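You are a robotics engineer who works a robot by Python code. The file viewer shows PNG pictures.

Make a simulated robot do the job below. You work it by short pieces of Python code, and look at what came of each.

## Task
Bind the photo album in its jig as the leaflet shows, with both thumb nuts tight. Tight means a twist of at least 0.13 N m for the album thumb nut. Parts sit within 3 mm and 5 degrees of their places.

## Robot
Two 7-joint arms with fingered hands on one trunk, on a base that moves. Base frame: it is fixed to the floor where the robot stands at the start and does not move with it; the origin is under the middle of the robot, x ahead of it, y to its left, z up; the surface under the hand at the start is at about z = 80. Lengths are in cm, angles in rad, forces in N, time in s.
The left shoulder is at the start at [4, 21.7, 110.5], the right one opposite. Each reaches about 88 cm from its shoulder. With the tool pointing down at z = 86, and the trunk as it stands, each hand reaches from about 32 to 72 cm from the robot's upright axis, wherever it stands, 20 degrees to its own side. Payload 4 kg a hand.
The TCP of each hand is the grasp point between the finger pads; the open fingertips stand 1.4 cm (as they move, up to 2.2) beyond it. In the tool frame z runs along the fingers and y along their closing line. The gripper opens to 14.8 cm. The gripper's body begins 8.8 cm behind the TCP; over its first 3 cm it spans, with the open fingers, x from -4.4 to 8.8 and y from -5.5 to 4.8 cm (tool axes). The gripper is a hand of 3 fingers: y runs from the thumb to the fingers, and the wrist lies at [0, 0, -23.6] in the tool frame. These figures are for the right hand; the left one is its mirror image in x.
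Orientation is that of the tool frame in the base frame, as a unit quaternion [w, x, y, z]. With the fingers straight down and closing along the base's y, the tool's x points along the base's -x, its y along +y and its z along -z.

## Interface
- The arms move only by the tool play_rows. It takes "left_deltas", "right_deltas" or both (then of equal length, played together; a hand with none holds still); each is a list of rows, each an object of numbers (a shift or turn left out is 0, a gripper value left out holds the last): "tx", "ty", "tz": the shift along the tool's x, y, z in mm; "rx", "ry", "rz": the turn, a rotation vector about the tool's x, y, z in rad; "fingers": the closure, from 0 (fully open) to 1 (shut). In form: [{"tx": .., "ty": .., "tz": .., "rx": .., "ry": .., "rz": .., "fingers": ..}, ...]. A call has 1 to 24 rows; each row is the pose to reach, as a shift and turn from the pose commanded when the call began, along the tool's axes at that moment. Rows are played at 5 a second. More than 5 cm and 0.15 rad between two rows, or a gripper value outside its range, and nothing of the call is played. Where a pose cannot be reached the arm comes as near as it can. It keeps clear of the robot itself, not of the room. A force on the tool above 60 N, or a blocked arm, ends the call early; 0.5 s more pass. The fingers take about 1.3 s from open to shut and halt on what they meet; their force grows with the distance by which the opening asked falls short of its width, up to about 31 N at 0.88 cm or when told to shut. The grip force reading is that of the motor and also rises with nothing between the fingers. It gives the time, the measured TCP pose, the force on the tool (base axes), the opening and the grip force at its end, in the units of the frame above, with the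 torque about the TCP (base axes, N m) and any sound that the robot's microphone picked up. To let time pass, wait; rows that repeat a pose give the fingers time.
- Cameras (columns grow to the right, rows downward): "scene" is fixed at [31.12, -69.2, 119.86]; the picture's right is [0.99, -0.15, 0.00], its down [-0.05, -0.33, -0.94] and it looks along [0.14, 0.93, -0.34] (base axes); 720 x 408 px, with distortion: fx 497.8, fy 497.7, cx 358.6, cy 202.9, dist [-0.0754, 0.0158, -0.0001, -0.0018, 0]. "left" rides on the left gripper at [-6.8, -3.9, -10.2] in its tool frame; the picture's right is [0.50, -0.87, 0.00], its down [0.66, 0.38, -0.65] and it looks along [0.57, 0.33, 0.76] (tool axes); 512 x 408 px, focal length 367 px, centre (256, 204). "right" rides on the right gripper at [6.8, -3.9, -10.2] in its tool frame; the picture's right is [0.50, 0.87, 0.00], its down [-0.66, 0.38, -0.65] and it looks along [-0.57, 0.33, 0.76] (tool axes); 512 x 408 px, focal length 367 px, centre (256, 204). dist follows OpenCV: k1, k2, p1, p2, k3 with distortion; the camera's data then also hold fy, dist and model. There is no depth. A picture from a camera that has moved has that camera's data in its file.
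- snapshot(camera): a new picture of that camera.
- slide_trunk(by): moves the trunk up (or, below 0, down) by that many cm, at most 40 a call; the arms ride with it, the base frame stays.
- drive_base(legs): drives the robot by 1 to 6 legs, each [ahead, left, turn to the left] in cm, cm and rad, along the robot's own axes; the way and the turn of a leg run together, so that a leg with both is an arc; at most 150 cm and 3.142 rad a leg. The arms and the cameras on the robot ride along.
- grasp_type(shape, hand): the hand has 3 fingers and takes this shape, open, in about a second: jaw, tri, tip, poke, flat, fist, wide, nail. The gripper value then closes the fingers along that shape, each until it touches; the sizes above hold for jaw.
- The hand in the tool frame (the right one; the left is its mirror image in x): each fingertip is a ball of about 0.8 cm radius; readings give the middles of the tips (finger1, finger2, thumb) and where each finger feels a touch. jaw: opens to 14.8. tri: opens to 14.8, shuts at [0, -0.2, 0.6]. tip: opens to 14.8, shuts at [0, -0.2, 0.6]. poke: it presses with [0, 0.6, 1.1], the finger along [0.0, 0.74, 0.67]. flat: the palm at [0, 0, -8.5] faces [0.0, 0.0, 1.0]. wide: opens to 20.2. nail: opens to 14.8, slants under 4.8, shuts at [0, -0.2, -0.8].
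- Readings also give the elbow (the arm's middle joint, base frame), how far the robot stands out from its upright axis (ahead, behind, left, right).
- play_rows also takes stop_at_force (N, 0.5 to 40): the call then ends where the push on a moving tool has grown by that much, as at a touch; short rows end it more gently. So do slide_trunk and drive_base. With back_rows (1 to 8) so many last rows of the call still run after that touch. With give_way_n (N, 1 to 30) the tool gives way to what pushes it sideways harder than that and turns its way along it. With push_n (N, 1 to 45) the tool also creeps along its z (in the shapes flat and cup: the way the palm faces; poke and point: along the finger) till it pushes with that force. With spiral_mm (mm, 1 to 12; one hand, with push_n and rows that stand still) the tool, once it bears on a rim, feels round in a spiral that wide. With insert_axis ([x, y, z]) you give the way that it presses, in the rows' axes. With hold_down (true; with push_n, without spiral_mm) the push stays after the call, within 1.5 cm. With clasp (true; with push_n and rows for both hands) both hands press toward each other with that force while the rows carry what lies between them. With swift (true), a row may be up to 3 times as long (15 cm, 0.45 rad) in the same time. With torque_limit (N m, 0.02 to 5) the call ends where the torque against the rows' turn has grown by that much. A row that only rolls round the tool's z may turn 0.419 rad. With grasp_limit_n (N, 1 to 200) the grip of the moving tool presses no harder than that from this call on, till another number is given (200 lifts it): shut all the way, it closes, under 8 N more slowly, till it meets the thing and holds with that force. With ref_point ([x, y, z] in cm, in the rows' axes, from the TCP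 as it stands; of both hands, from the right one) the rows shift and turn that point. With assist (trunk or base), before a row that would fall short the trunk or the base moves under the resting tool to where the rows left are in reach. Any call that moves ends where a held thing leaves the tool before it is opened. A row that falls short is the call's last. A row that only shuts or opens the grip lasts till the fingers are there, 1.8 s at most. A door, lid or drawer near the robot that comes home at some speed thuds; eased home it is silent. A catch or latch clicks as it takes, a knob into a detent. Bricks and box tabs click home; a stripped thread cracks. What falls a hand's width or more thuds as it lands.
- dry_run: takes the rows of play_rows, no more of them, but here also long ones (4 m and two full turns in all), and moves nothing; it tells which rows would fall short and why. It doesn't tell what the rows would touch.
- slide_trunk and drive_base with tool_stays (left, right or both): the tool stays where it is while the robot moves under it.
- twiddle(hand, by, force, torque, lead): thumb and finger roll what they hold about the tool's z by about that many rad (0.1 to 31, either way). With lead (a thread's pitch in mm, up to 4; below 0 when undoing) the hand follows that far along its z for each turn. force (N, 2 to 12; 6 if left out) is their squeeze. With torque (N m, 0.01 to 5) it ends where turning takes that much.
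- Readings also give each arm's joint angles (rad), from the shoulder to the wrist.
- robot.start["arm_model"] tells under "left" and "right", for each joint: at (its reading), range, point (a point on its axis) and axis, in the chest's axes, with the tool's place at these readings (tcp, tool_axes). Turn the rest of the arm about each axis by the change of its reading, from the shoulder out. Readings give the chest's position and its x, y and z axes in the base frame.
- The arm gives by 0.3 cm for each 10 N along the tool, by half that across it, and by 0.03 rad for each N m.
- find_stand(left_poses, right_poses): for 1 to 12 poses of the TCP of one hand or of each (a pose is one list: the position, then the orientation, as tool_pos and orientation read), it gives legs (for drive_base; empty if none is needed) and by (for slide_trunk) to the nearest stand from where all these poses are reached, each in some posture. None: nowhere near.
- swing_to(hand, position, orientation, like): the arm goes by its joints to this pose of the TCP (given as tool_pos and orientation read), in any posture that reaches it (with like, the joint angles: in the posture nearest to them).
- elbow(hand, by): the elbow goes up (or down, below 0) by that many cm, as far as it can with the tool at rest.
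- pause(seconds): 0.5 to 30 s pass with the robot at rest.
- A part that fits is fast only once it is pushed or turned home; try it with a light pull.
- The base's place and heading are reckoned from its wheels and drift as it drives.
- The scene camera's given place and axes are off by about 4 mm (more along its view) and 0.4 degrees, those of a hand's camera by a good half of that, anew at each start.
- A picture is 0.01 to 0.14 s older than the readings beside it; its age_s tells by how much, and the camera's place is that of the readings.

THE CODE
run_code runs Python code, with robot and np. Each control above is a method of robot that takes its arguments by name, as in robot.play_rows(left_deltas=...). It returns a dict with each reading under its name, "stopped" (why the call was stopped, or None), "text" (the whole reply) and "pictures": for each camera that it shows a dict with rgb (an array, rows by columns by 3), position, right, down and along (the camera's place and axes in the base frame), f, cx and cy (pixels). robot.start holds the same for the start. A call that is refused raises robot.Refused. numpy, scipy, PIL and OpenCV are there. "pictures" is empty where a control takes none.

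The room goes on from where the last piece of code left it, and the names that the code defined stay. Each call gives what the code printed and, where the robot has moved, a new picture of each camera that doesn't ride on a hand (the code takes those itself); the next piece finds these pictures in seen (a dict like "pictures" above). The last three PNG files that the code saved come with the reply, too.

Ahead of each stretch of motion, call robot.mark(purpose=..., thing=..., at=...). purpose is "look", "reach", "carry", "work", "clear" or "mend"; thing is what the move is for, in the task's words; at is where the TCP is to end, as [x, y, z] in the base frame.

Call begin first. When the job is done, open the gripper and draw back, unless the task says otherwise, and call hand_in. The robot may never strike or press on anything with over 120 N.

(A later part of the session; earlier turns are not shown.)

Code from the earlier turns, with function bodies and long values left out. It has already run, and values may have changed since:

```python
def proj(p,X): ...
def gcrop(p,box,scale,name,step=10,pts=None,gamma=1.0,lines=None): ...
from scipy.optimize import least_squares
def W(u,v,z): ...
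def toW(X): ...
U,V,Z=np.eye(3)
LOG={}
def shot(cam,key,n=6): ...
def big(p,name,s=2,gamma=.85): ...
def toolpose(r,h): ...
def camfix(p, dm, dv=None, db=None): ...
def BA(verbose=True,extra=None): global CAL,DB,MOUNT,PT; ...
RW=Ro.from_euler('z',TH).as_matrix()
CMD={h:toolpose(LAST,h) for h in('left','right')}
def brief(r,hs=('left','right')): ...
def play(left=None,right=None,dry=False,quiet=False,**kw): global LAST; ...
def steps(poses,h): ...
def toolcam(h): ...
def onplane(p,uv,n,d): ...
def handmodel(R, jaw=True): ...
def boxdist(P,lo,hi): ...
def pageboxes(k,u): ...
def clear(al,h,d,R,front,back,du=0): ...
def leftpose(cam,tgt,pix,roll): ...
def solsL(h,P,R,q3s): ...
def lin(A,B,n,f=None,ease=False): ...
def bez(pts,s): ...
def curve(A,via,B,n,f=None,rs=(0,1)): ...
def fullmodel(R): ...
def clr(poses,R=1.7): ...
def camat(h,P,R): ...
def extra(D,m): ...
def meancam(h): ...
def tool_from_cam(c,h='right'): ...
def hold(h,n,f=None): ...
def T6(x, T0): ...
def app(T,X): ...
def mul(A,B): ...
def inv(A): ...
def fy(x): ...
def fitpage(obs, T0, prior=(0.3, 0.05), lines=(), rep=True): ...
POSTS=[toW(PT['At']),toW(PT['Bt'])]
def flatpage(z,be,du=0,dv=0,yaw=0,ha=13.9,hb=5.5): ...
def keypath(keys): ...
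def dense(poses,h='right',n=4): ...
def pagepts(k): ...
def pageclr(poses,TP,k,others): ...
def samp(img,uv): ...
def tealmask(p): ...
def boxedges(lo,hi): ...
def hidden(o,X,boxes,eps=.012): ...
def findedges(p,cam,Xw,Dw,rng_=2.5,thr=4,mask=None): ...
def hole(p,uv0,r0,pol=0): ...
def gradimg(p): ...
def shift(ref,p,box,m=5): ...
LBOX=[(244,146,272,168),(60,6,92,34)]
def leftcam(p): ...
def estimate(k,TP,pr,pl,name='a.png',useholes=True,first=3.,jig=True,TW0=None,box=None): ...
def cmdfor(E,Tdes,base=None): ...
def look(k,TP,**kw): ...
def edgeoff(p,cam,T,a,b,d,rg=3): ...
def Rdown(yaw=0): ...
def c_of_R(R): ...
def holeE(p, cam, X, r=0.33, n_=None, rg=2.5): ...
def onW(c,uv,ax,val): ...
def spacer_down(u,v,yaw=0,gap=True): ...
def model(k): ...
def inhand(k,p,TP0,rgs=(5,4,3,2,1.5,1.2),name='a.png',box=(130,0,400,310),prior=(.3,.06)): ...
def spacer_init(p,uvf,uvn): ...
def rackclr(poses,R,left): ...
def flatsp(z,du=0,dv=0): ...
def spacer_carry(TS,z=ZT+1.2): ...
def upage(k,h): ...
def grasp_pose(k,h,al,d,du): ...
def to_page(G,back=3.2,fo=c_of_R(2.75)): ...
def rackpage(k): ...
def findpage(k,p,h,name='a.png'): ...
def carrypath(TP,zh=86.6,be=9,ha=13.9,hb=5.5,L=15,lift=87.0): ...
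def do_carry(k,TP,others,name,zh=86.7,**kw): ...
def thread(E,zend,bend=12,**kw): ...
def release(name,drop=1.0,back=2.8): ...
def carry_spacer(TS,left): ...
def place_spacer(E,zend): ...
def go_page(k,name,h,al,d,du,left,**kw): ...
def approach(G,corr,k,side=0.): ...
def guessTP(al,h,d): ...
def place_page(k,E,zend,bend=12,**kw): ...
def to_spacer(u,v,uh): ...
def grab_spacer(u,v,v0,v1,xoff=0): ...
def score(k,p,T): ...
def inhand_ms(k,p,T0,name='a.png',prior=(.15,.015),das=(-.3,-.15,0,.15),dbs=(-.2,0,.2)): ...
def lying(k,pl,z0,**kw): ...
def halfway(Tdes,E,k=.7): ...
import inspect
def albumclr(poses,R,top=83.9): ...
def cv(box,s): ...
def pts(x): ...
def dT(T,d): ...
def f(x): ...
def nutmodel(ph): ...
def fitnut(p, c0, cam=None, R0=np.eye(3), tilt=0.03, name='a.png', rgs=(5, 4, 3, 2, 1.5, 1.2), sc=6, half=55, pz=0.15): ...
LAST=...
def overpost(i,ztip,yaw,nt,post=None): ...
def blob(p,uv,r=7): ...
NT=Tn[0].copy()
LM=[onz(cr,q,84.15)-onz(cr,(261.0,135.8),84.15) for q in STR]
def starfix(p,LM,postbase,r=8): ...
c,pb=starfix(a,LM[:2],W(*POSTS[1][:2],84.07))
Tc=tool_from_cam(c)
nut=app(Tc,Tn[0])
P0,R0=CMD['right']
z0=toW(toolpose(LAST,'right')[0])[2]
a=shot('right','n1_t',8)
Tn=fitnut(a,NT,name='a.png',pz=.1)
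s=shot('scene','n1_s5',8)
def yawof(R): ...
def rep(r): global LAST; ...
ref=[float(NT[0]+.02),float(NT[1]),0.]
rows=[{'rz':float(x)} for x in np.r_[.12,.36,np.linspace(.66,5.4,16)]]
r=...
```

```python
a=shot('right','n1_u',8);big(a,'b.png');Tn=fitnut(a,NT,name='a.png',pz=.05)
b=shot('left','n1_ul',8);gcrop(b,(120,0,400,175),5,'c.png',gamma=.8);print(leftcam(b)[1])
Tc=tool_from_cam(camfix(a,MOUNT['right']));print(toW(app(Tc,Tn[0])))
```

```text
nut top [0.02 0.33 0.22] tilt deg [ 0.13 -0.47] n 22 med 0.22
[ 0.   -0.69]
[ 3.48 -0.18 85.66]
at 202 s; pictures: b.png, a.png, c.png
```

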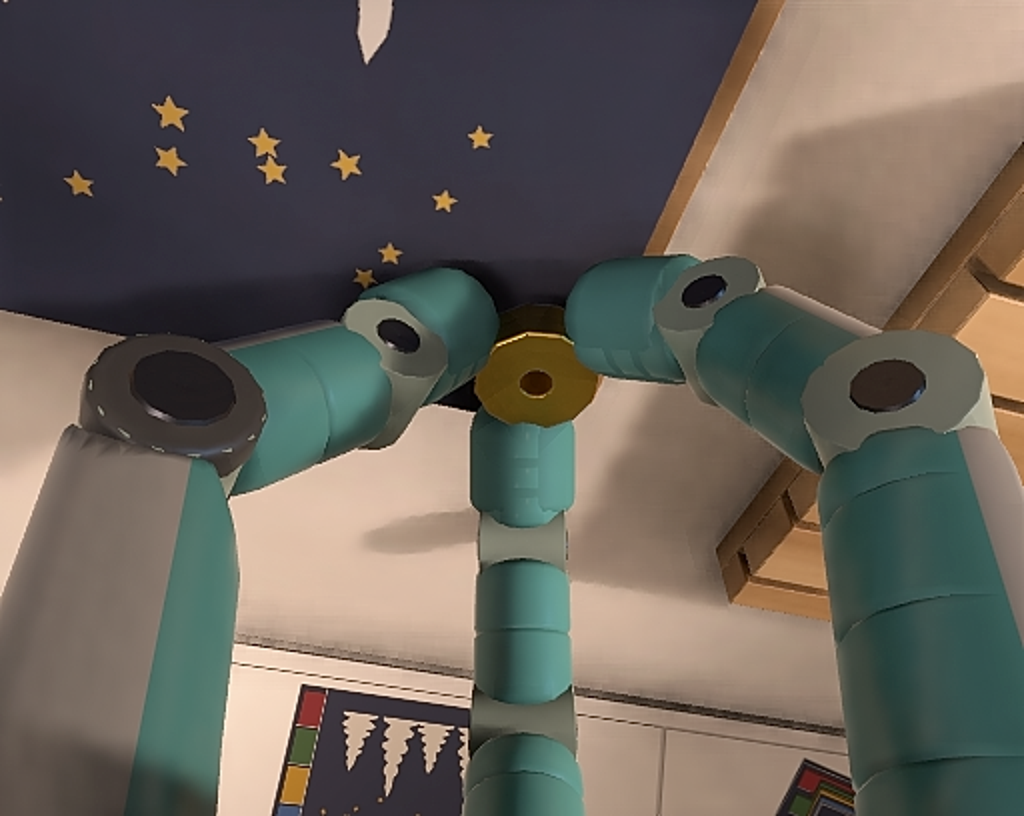

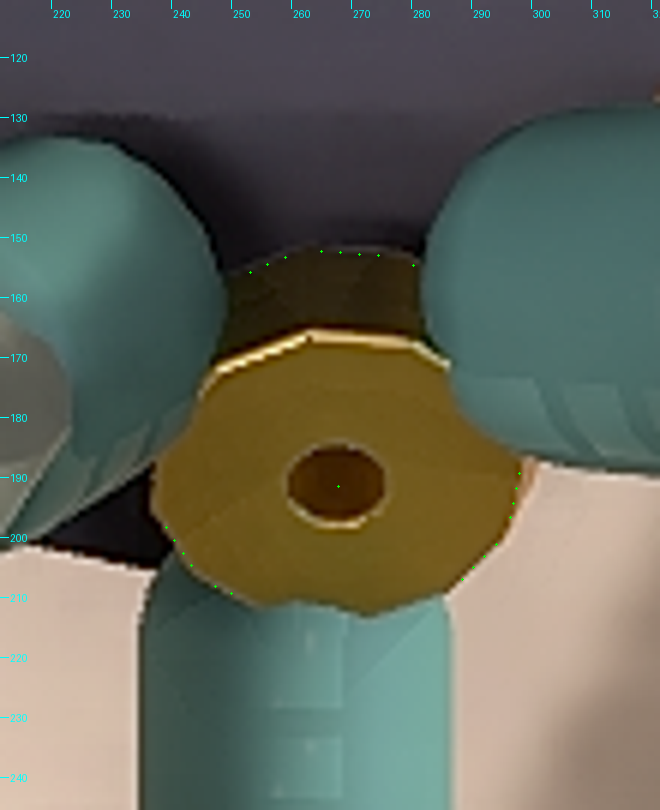

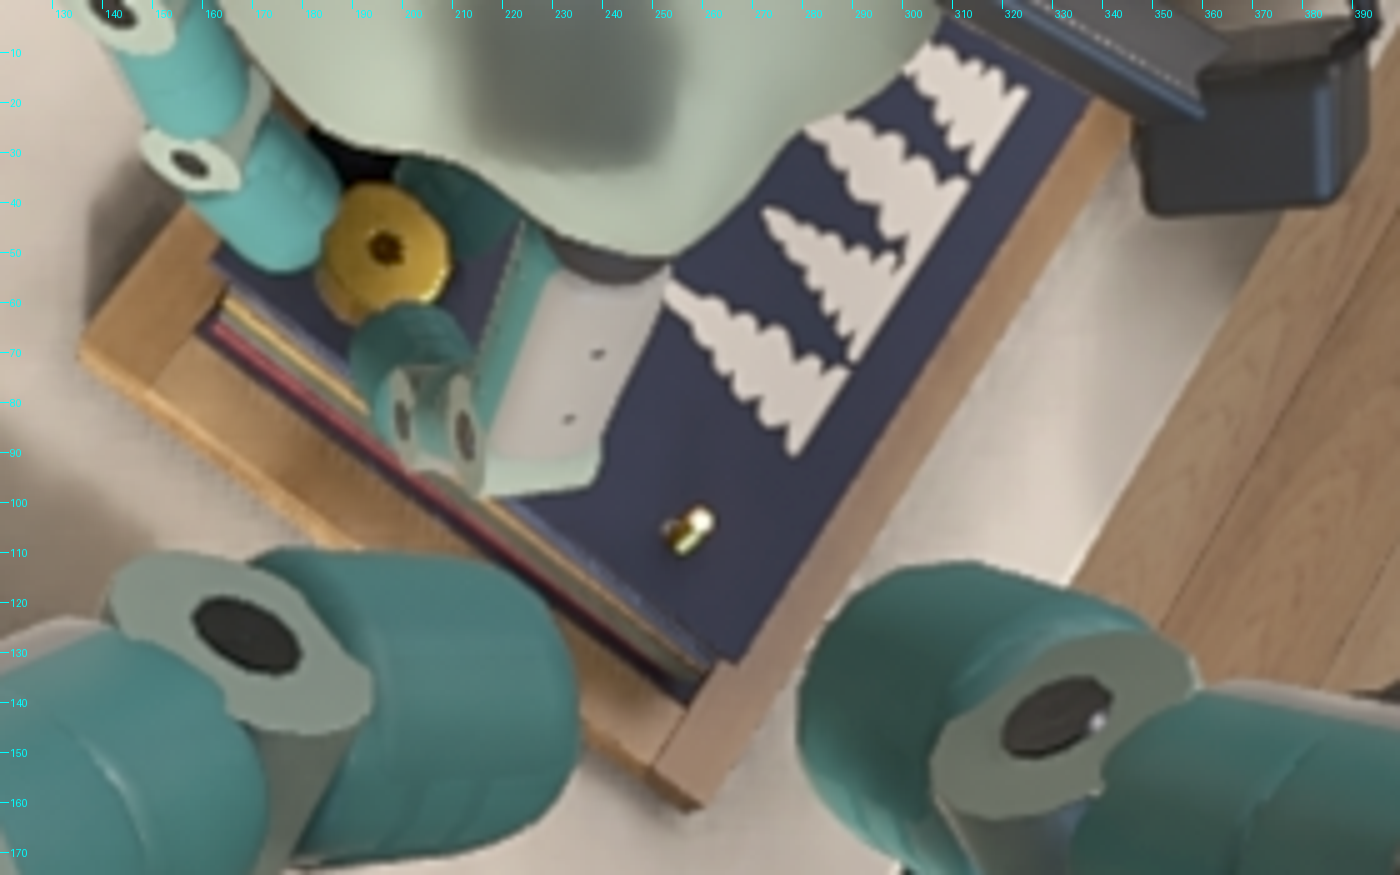

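```python
def nutz(b,uv,i=1):
    cl,_=leftcam(b);s=least_squares(lambda z:proj(cl,W(POSTS[i][0],POSTS[i][1],z[0]))[0]-np.array(uv),[85.6]);return s.x[0].round(2),s.fun.round(1)
print(nutz(LOG['n1_ul'],(196.6,48.9)))
FO=float(c_of_R(2.5))
def windback(nt,ang,lift=3.,ty=0.,tx=0.):
    n=int(np.ceil(ang/.40));b={'tx':tx,'ty':ty,'tz':-lift}
    rows=[{'tz':-1.2,'fingers':FO},dict(b,fingers=FO),dict(b,rz=-.1)]+[dict(b,rz=float(-x)) for x in np.linspace(.1,ang,n+1)[1:]]
    return robot.play_rows(right_deltas=rows,ref_point=[float(nt[0]-tx/10),float(nt[1]-ty/10),0.])
r=windback(Tn[0],5.4,ty=1.2);rep(r)
a=shot('right','n1_v',8);Tn=fitnut(a,[.03,.2,.5],name='a.png',pz=.3);big(a,'b.png')
b=shot('left','n1_vl',8);gcrop(b,(150,10,280,125),9,'c.png',gamma=.8)
Tc=tool_from_cam(camfix(a,MOUNT['right']));print(toW(app(Tc,Tn[0])),toW(Tc[0]),toW(r['right_elbow']),r['right_joint angles'])
```

```text
(np.float64(85.72), array([0.3, 0.1]))
t 206.2 z [ 3.37 -0.28 86.11] q7 -2.602 F [ 0.54 -0.29  0.2 ] T [-0.    0.02  0.  ] w 3.65 gf 0.1 [[2.18, 1.32, 0.48], [-2.24, 1.31, 0.62], [0.01, -2.66, 0.59]]
   > right joints allow a turn about the tool's z of: [6.109, -0.349]
nut top [0.09 0.06 0.26] tilt deg [-0.15 -0.04] n 46 med 0.12
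[ 3.46 -0.11 85.99] [ 3.44 -0.23 86.25] [ -3.58 -26.26 117.47] [1.782, 0.143, -1.888, 1.646, -1.822, 1.511, -2.602]
at 206 s; pictures: scene, a.png, b.png, c.png
```

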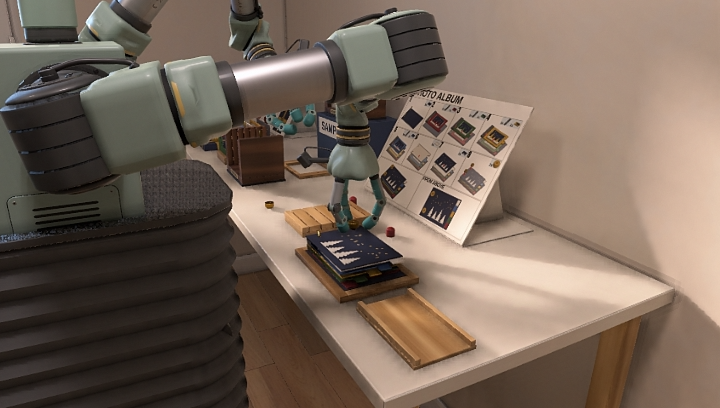

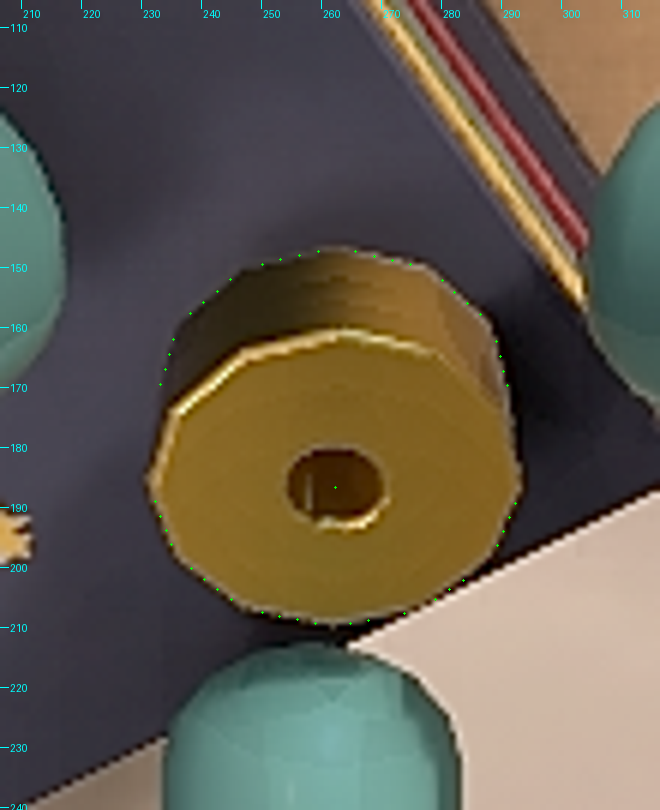

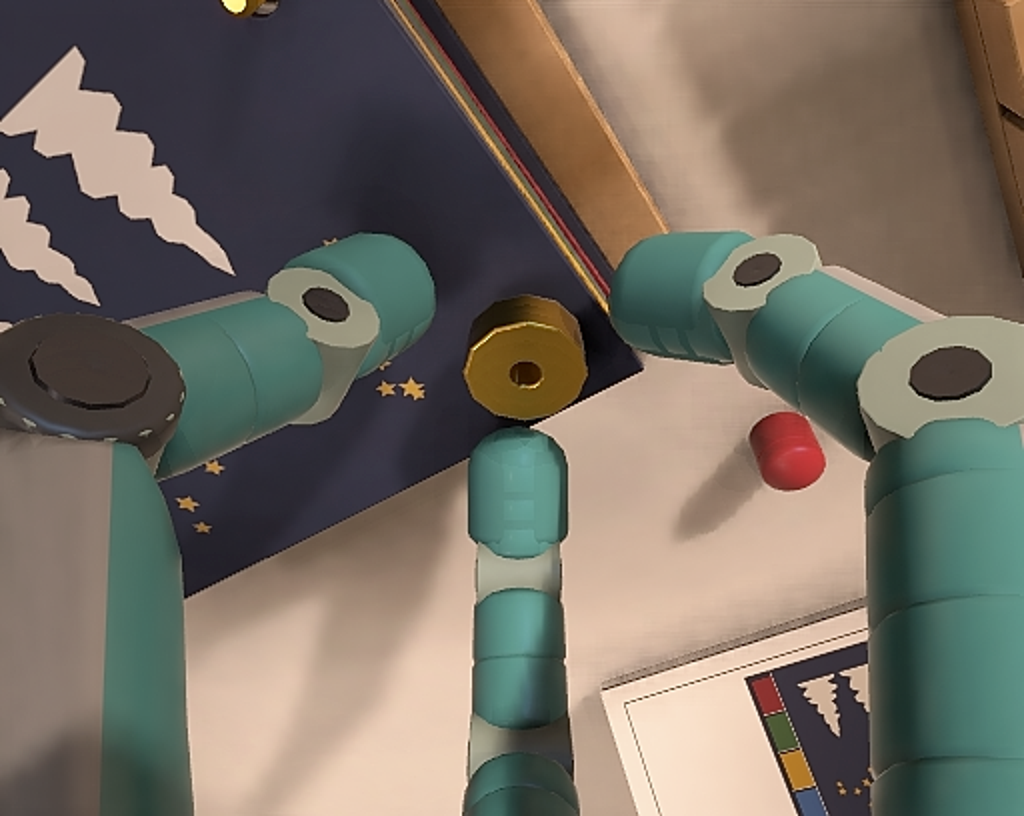

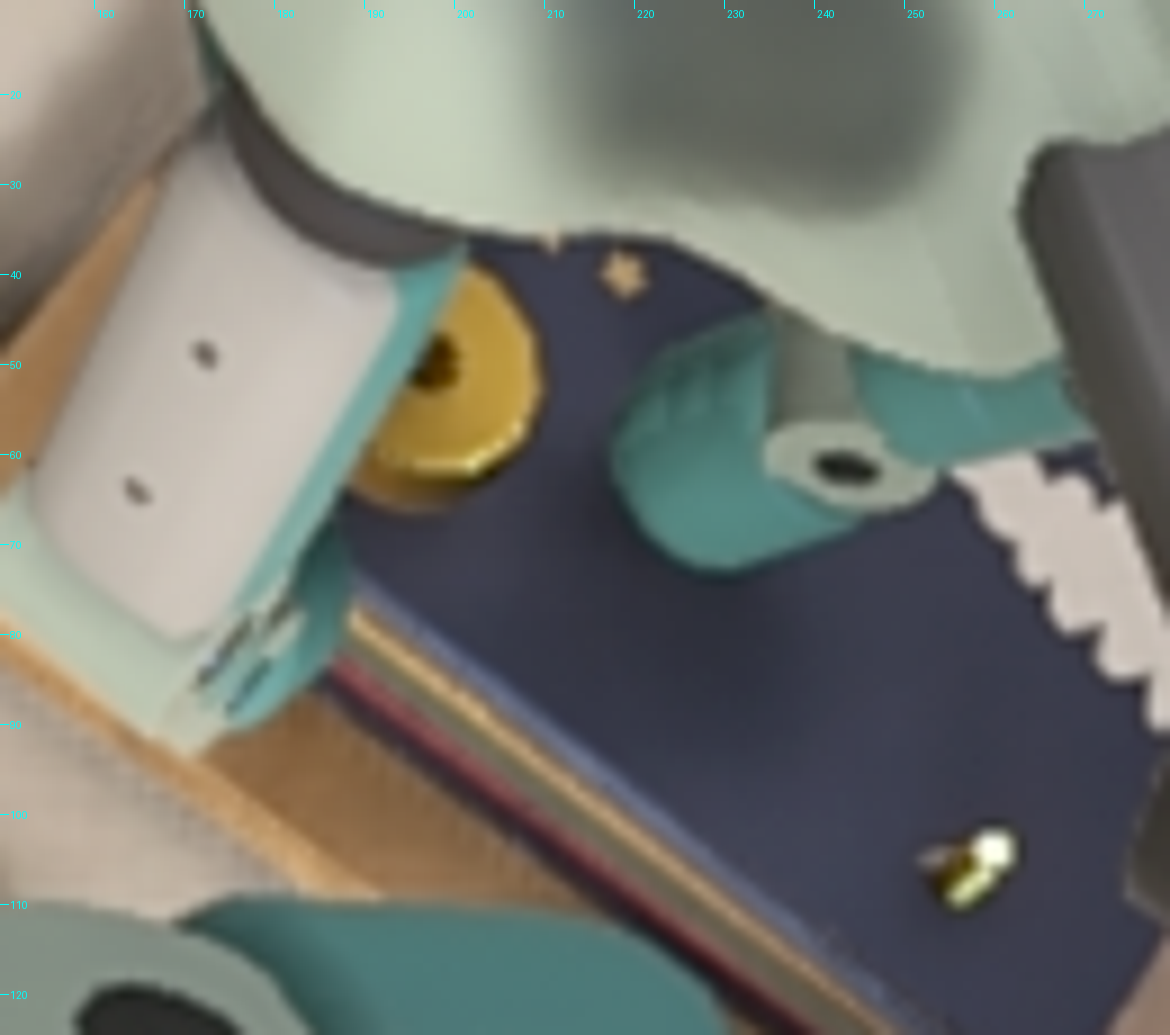

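```python
def stroke(nt,ang=5.2,push=2.,tl=.1,g=10,step=.33):
    n=int(np.ceil((ang-.36)/step))
    r=robot.play_rows(right_deltas=[{'fingers':1.0}],grasp_limit_n=g);rep(r)
    rows=[{'rz':float(x)} for x in np.r_[.12,np.linspace(.36,ang,n+1)]]
    y0=yawof(CMD['right'][1])
    r=robot.play_rows(right_deltas=rows,ref_point=[float(nt[0]),float(nt[1]),0.],push_n=push,torque_limit=tl);rep(r)
    turned=np.radians((y0-yawof(CMD['right'][1])+5)%360-5);print('turned',round(turned,2),'elbow',toW(r['right_elbow']))
    return r,turned
r,tu=stroke(Tn[0])
a=shot('right','n1_w',8);Tg=fitnut(a,[.05,.2,.25],name='a.png',pz=.05)
b=shot('left','n1_wl',8);gcrop(b,(150,10,280,125),9,'c.png',gamma=.8);print(leftcam(b)[1])
```

```text
t 207.8 z [ 3.32 -0.29 86.05] q7 -2.599 F [ 0.25 -0.51 -0.2 ] T [-0.05  0.02 -0.01] w 1.77 gf 6.8 [[1.42, 0.8, 0.47], [-1.41, 0.86, 0.51], [-0.02, -1.48, 0.52]]
   > right_mean force: [-0.09, -0.46, 0.3]
   > right_touch: [[0.99, 0.61, 0.6], [-0.85, 0.62, 0.5], [0.14, -0.88, 0.65]]
   > right joints allow a turn about the tool's z of: [6.109, -0.349]
t 211.9 z [ 3.26 -0.33 85.98] q7 2.325 F [ 0.81 -3.55  2.3 ] T [-0.    0.02  0.  ] w 1.77 gf 9.8 [[1.45, 0.97, 0.43], [-1.26, 0.8, 0.42], [-0.02, -1.42, 0.45]]
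   > right_touch: [[1.0, 0.72, 0.52], [-0.85, 0.64, 0.48], [0.13, -0.9, 0.51]]
   > right joints allow a turn about the tool's z of: [0.873, -5.585]
turned 5.21 elbow [ -3.49 -27.09 106.22]
nut top [0.07 0.19 0.23] tilt deg [-0.15 -0.06] n 22 med 0.15
[-0.19 -0.12]
at 212 s; pictures: scene, a.png, c.png
```

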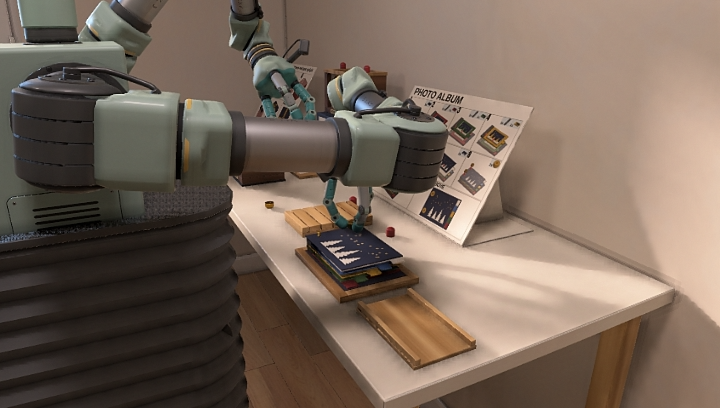

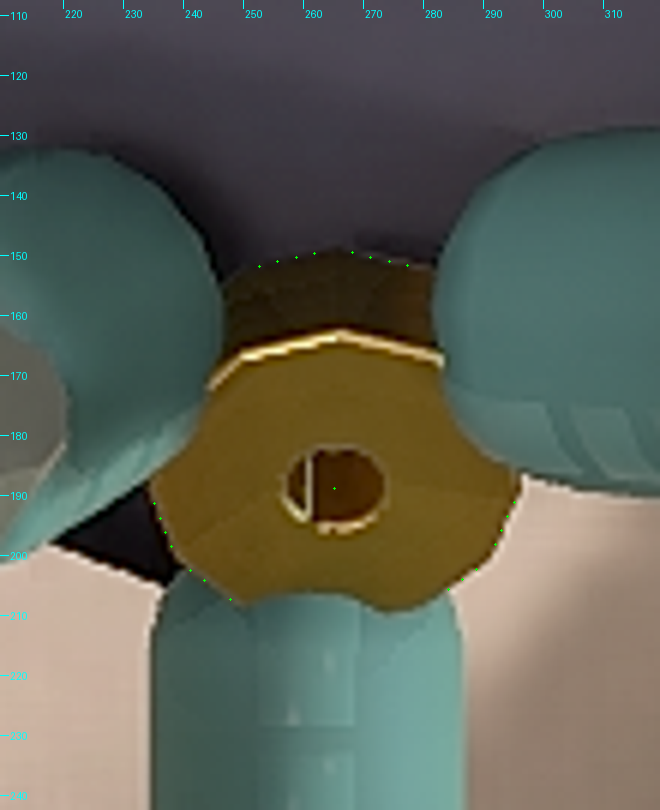

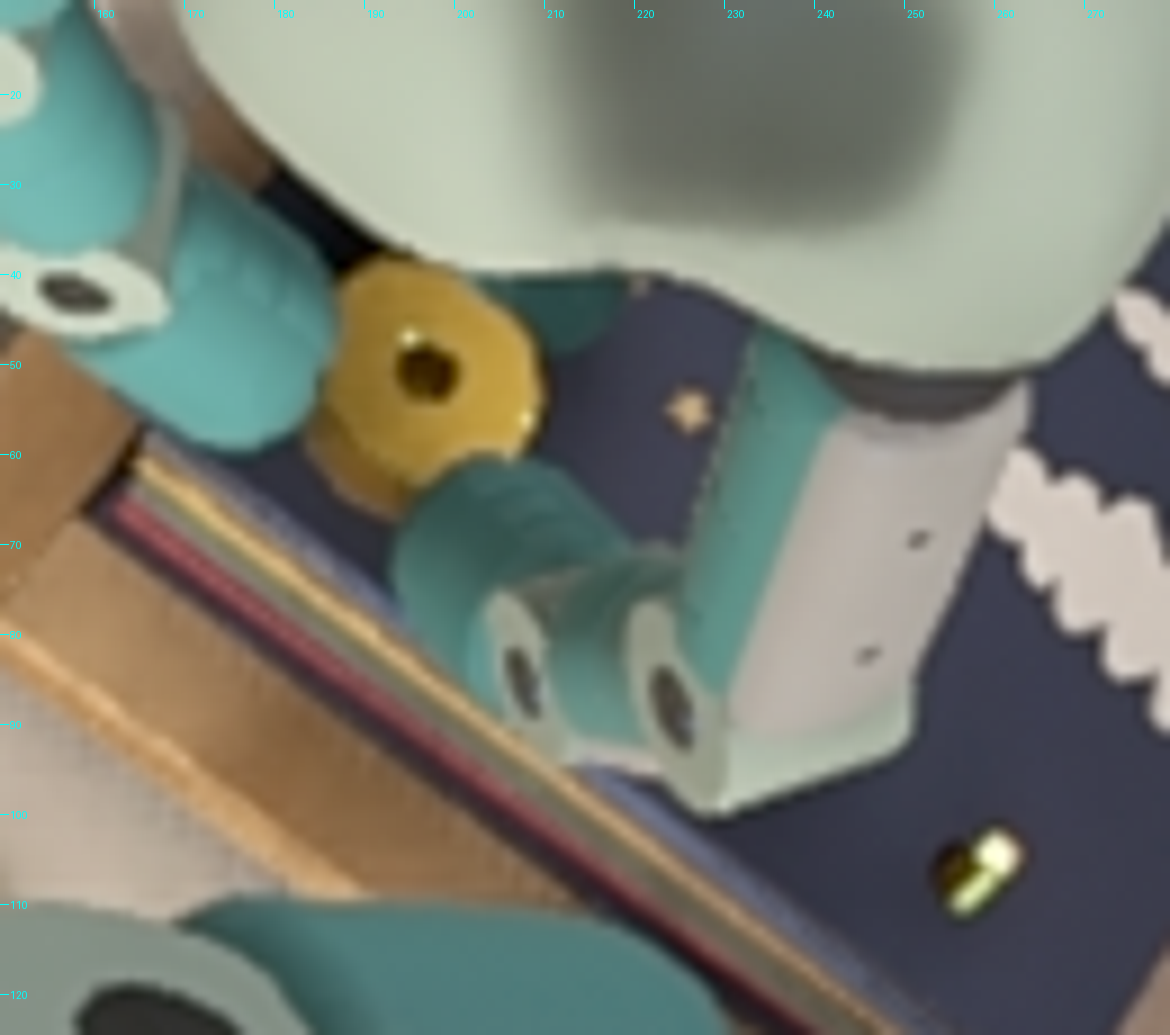

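```python
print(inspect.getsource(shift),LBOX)
b0=LOG['rell_k']
for k in('n1_pl','n1_ul','n1_vl','n1_wl'):
    b=LOG[k];d=leftcam(b)[1]-leftcam(b0)[1]
    print(k,'cam',d,[ (np.round(shift(b0,b,bx)[0]-d,2).tolist(),round(float(shift(b0,b,bx)[1]),2)) for bx in((128,60,150,85),(245,148,272,168),(252,97,266,111),(274,70,296,94))])
gcrop(LOG['n1_wl'],(120,0,400,175),5,'c.png',gamma=.8)
```

```text
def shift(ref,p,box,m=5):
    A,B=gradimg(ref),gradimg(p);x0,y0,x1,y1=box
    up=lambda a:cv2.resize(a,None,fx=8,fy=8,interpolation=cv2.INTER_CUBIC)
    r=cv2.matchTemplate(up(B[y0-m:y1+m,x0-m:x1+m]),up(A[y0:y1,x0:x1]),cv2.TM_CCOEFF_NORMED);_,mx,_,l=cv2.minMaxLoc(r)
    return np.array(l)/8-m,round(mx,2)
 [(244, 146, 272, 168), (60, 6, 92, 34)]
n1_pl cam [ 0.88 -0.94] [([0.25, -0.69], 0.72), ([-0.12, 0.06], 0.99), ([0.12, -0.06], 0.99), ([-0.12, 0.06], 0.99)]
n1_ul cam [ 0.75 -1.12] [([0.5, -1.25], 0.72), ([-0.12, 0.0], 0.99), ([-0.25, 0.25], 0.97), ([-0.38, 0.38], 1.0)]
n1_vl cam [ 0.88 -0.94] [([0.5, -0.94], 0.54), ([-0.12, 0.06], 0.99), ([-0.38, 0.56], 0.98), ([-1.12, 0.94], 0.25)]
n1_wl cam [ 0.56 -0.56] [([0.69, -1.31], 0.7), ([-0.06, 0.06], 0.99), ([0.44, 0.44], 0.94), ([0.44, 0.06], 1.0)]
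at 212 s; pictures: c.png
```

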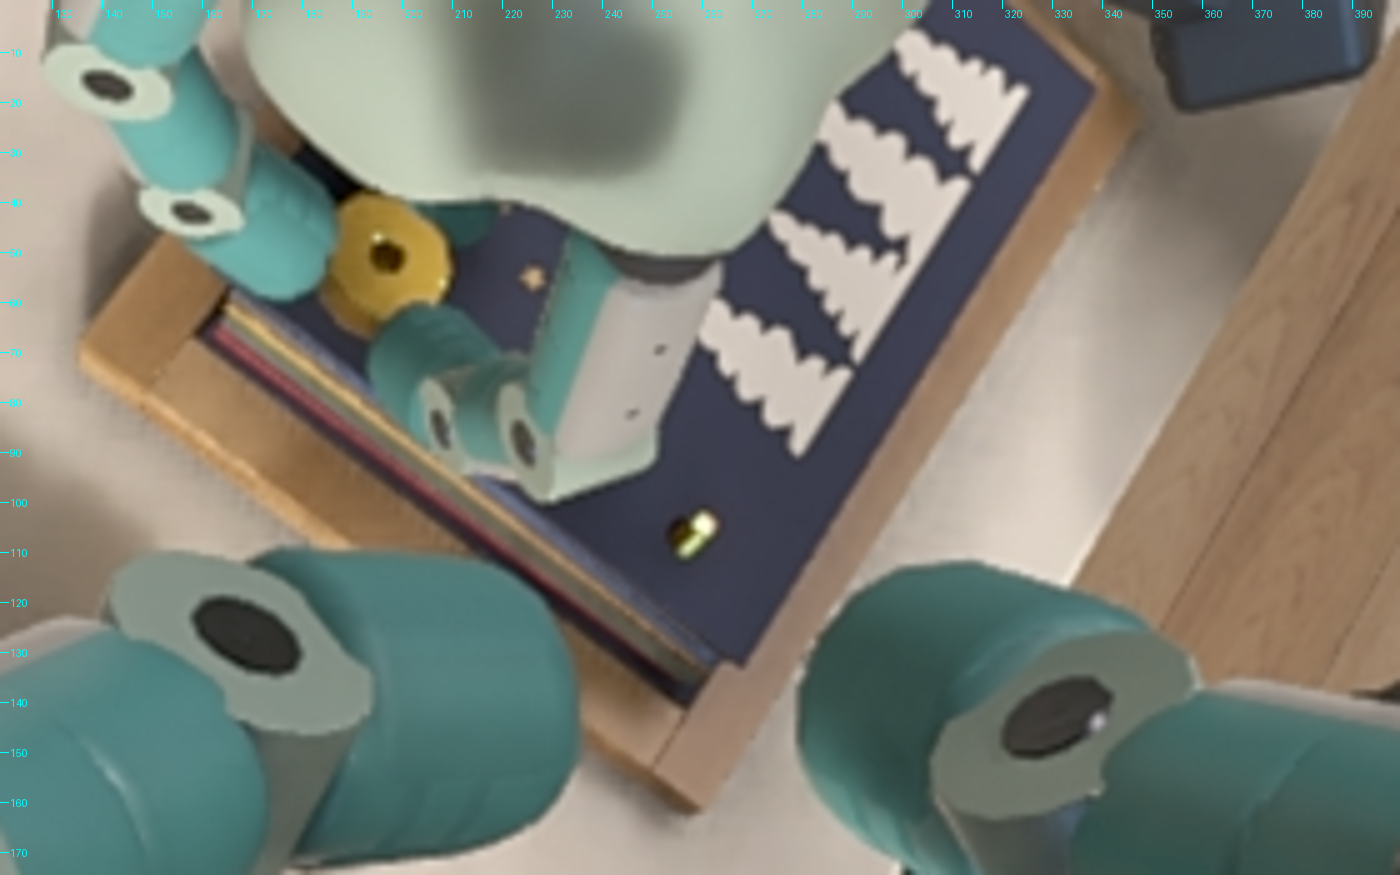

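```python
def regrip_view(key,c0=(.05,.1,.35)):
    a=shot('right',key,8);T=fitnut(a,list(c0),name='a.png',pz=.3);return T
def stroke(nt,ang=5.2,push=2.,tl=.1,g=10,step=.33,aim=(.06,.13,.28)):
    d=np.array(nt)-np.array(aim);d=np.where(np.abs(d)>.06,d,0)
    r=robot.play_rows(right_deltas=[{'tx':float(d[0]*10),'ty':float(d[1]*10),'tz':float(d[2]*10),'fingers':.85},{'tx':float(d[0]*10),'ty':float(d[1]*10),'tz':float(d[2]*10),'fingers':1.0},{'tx':float(d[0]*10),'ty':float(d[1]*10),'tz':float(d[2]*10),'fingers':1.0}] if d.any() else [{'fingers':1.0}],grasp_limit_n=g);rep(r)
    nt=np.array(nt)-d;n=int(np.ceil((ang-.36)/step))
    rows=[{'rz':float(x)} for x in np.r_[.12,np.linspace(.36,ang,n+1)]]
    y0=yawof(CMD['right'][1])
    r=robot.play_rows(right_deltas=rows,ref_point=[float(nt[0]),float(nt[1]),0.],push_n=push,torque_limit=tl);rep(r)
    turned=np.radians((y0-yawof(CMD['right'][1])+5)%360-5);print('turned',round(turned,2),'elbow',toW(r['right_elbow']))
    return r,turned,nt
r=windback(Tn[0],5.2,lift=2.5);rep(r)
Tn=regrip_view('n1_x')
b=shot('left','n1_xl',8);gcrop(b,(150,10,280,125),9,'b.png',gamma=.8)
if np.hypot(*Tn[0][:2])<.4 and .05<Tn[0][2]<.7:
    r,tu,nt=stroke(Tn[0])
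    b=shot('left','n1_yl',8);gcrop(b,(150,10,280,125),9,'c.png',gamma=.8)
```

```text
t 215.7 z [ 3.34 -0.17 86.07] q7 -2.59 F [ 0.86  0.34 -0.4 ] T [-0.01 -0.01  0.  ] w 3.51 gf 0.1 [[2.19, 1.35, 0.51], [-2.18, 1.27, 0.58], [-0.06, -2.5, 0.68]]
   > right joints allow a turn about the tool's z of: [6.109, -0.349]
nut top [0.11 0.07 0.3 ] tilt deg [-0.13 -0.07] n 48 med 0.14
t 217.5 z [ 3.36 -0.15 86.04] q7 -2.587 F [0.79 0.79 0.6 ] T [-0.   -0.01  0.02] w 2.15 gf 10.0 [[1.47, 0.92, 0.55], [-1.46, 0.77, 0.52], [-0.03, -1.53, 0.54]]
   > right_mean force: [0.61, 0.52, -0.11]
   > right_touch: [[0.95, 0.6, 0.49], [-0.91, 0.54, 0.5], [-0.12, -0.94, 0.5]]
   > right joints allow a turn about the tool's z of: [6.109, -0.349]
t 221.6 z [ 3.42 -0.21 85.96] q7 2.393 F [-0.72  1.62  0.  ] T [ 0.   -0.02  0.02] w 2.07 gf 9.9 [[1.35, 0.93, 0.47], [-1.46, 0.77, 0.52], [0.05, -1.55, 0.5]]
   > right_touch: [[0.98, 0.53, 0.53], [-0.98, 0.34, 0.55], [-0.03, -0.9, 0.45]]
   > right joints allow a turn about the tool's z of: [0.873, -5.585]
turned 5.2 elbow [ -3.31 -27.33 108.04]
at 222 s; pictures: scene, a.png, b.png, c.png
```

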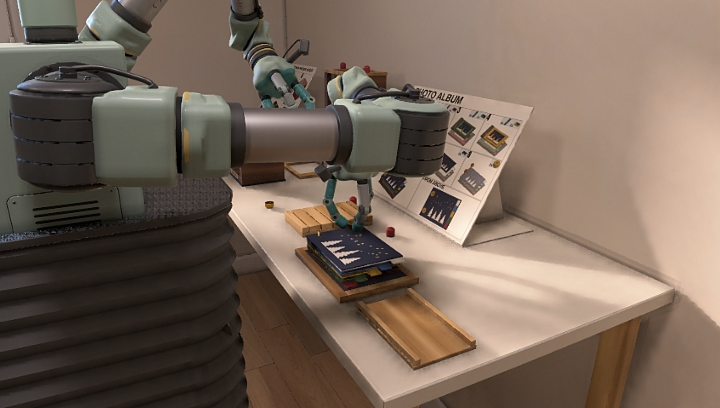

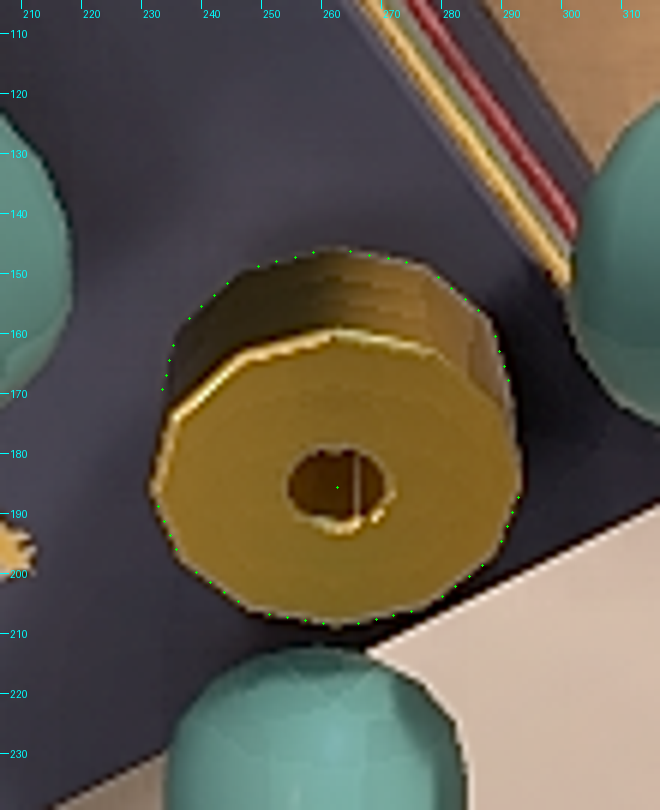

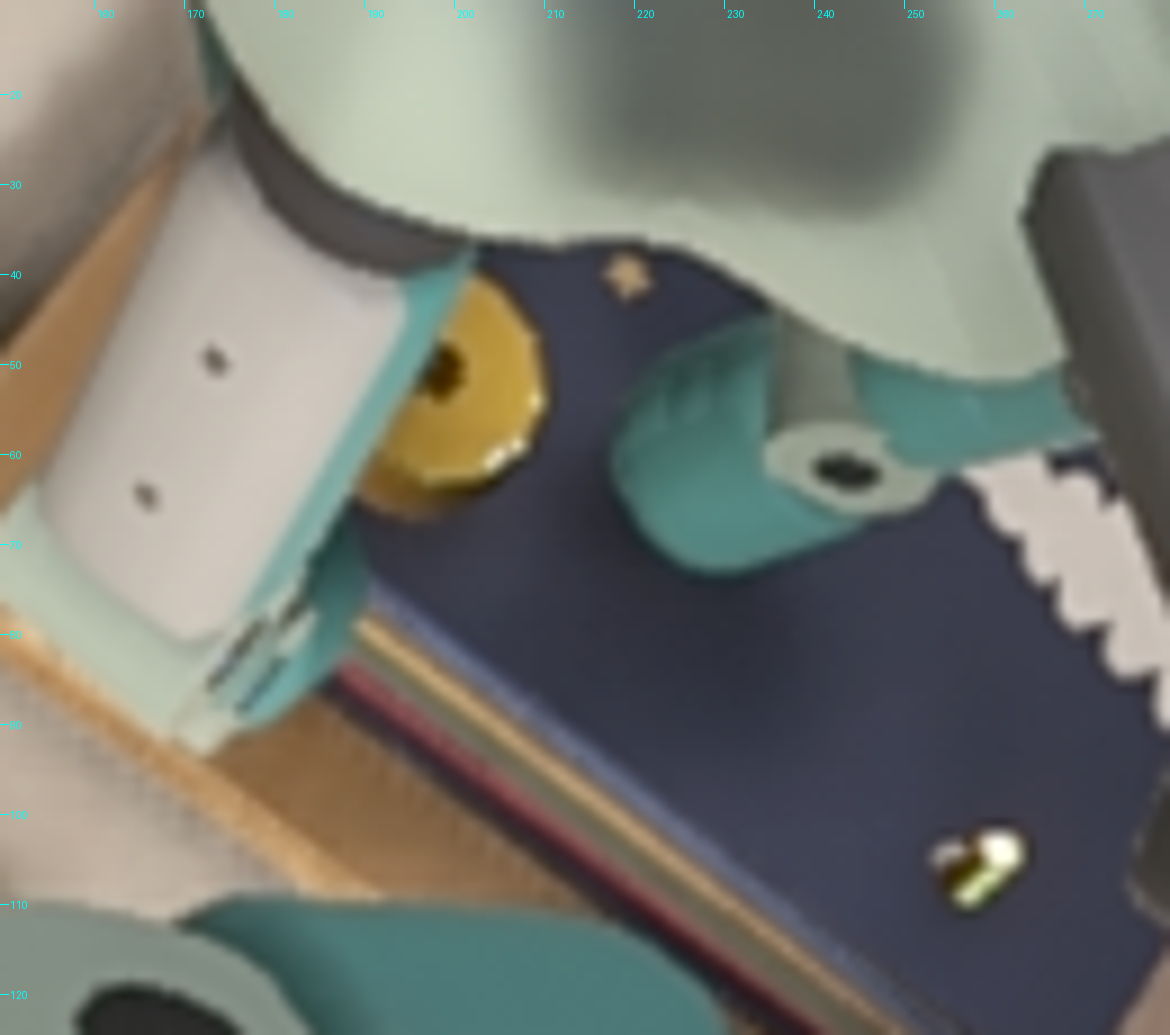

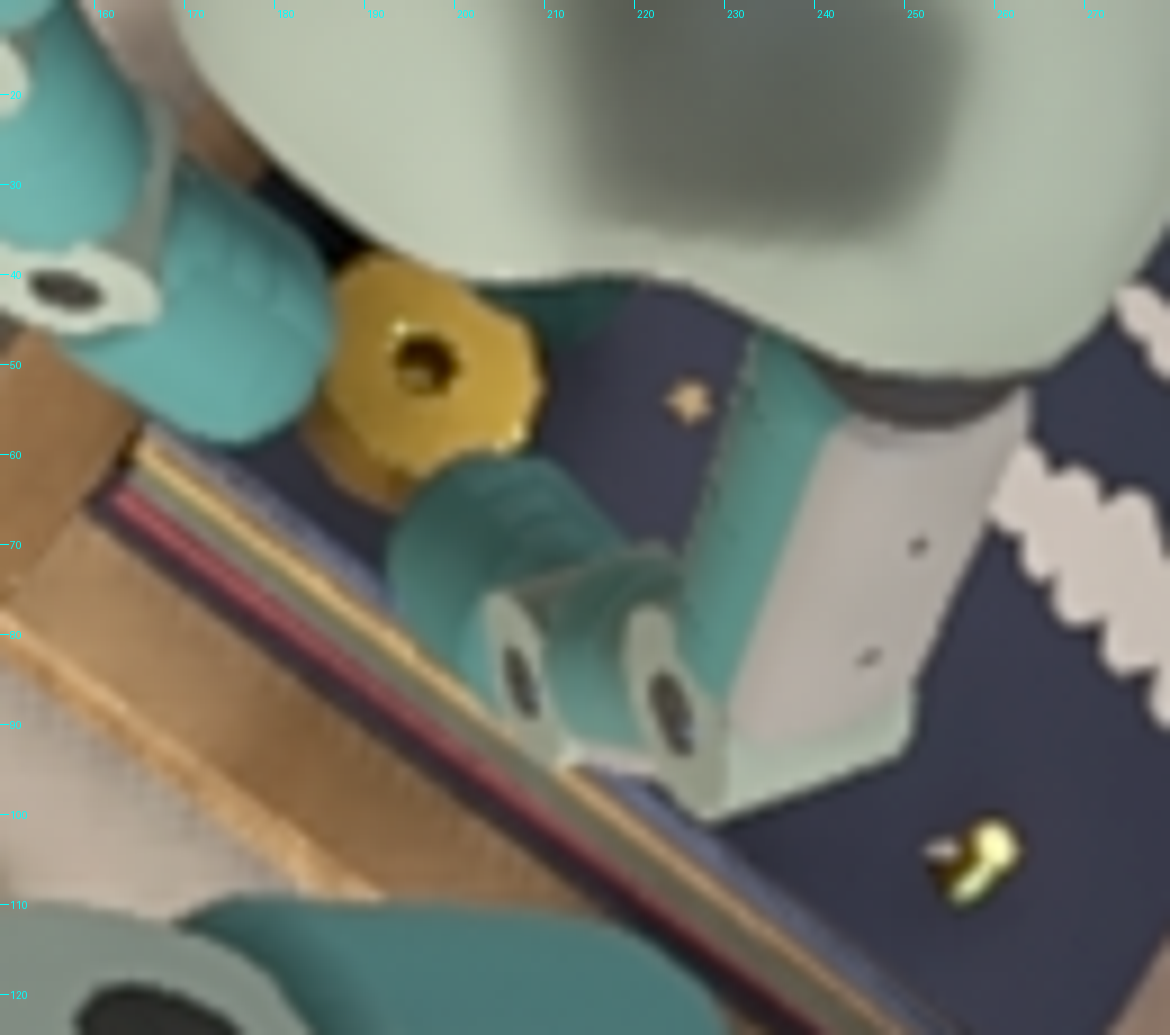

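```python
r=windback(nt,5.2,lift=1.8);rep(r)
Tn=regrip_view('n1_x2')
if np.hypot(*Tn[0][:2])<.4 and .05<Tn[0][2]<.7:
    r,tu,nt=stroke(Tn[0],g=8,step=.26,tl=.08)
    b=shot('left','n1_yl2',8);gcrop(b,(150,10,280,125),9,'c.png',gamma=.8)
```

```text
t 225.3 z [ 3.16 -0.22 86.13] q7 -2.581 F [ 0.44  0.06 -0.6 ] T [ 0.01 -0.    0.01] w 3.46 gf 0.1 [[2.2, 1.26, 0.61], [-2.27, 1.29, 0.6], [0.04, -2.48, 0.56]]
   > right joints allow a turn about the tool's z of: [6.109, -0.349]
nut top [0.06 0.17 0.34] tilt deg [-0.06  0.07] n 48 med 0.11
t 226.8 z [ 3.32 -0.28 85.93] q7 -2.58 F [0.54 0.35 0.3 ] T [ 0.03 -0.03 -0.03] w 1.7 gf 7.1 [[1.53, 0.71, 0.64], [-1.29, 0.78, 0.59], [0.01, -1.51, 0.54]]
   > right_mean force: [0.27, 0.17, -0.09]
   > right_touch: [[0.97, 0.5, 0.62], [-0.94, 0.77, 0.54], [0.15, -0.94, 0.5]]
   > right joints allow a turn about the tool's z of: [6.109, -0.349]
t 231.6 z [ 3.45 -0.33 85.98] q7 2.44 F [0.   0.95 1.3 ] T [0.03 0.03 0.02] w 1.57 gf 5.0 [[1.53, 0.71, 0.64], [-1.29, 0.78, 0.59], [0.01, -1.51, 0.54]]
   > right_touch: [[0.96, 0.56, 0.58], [-0.83, 0.62, 0.56], [0.21, -0.93, 0.46]]
   > right joints allow a turn about the tool's z of: [0.873, -5.585]
turned 5.2 elbow [ -3.   -27.81 109.8 ]
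at 232 s; pictures: scene, a.png, c.png
```

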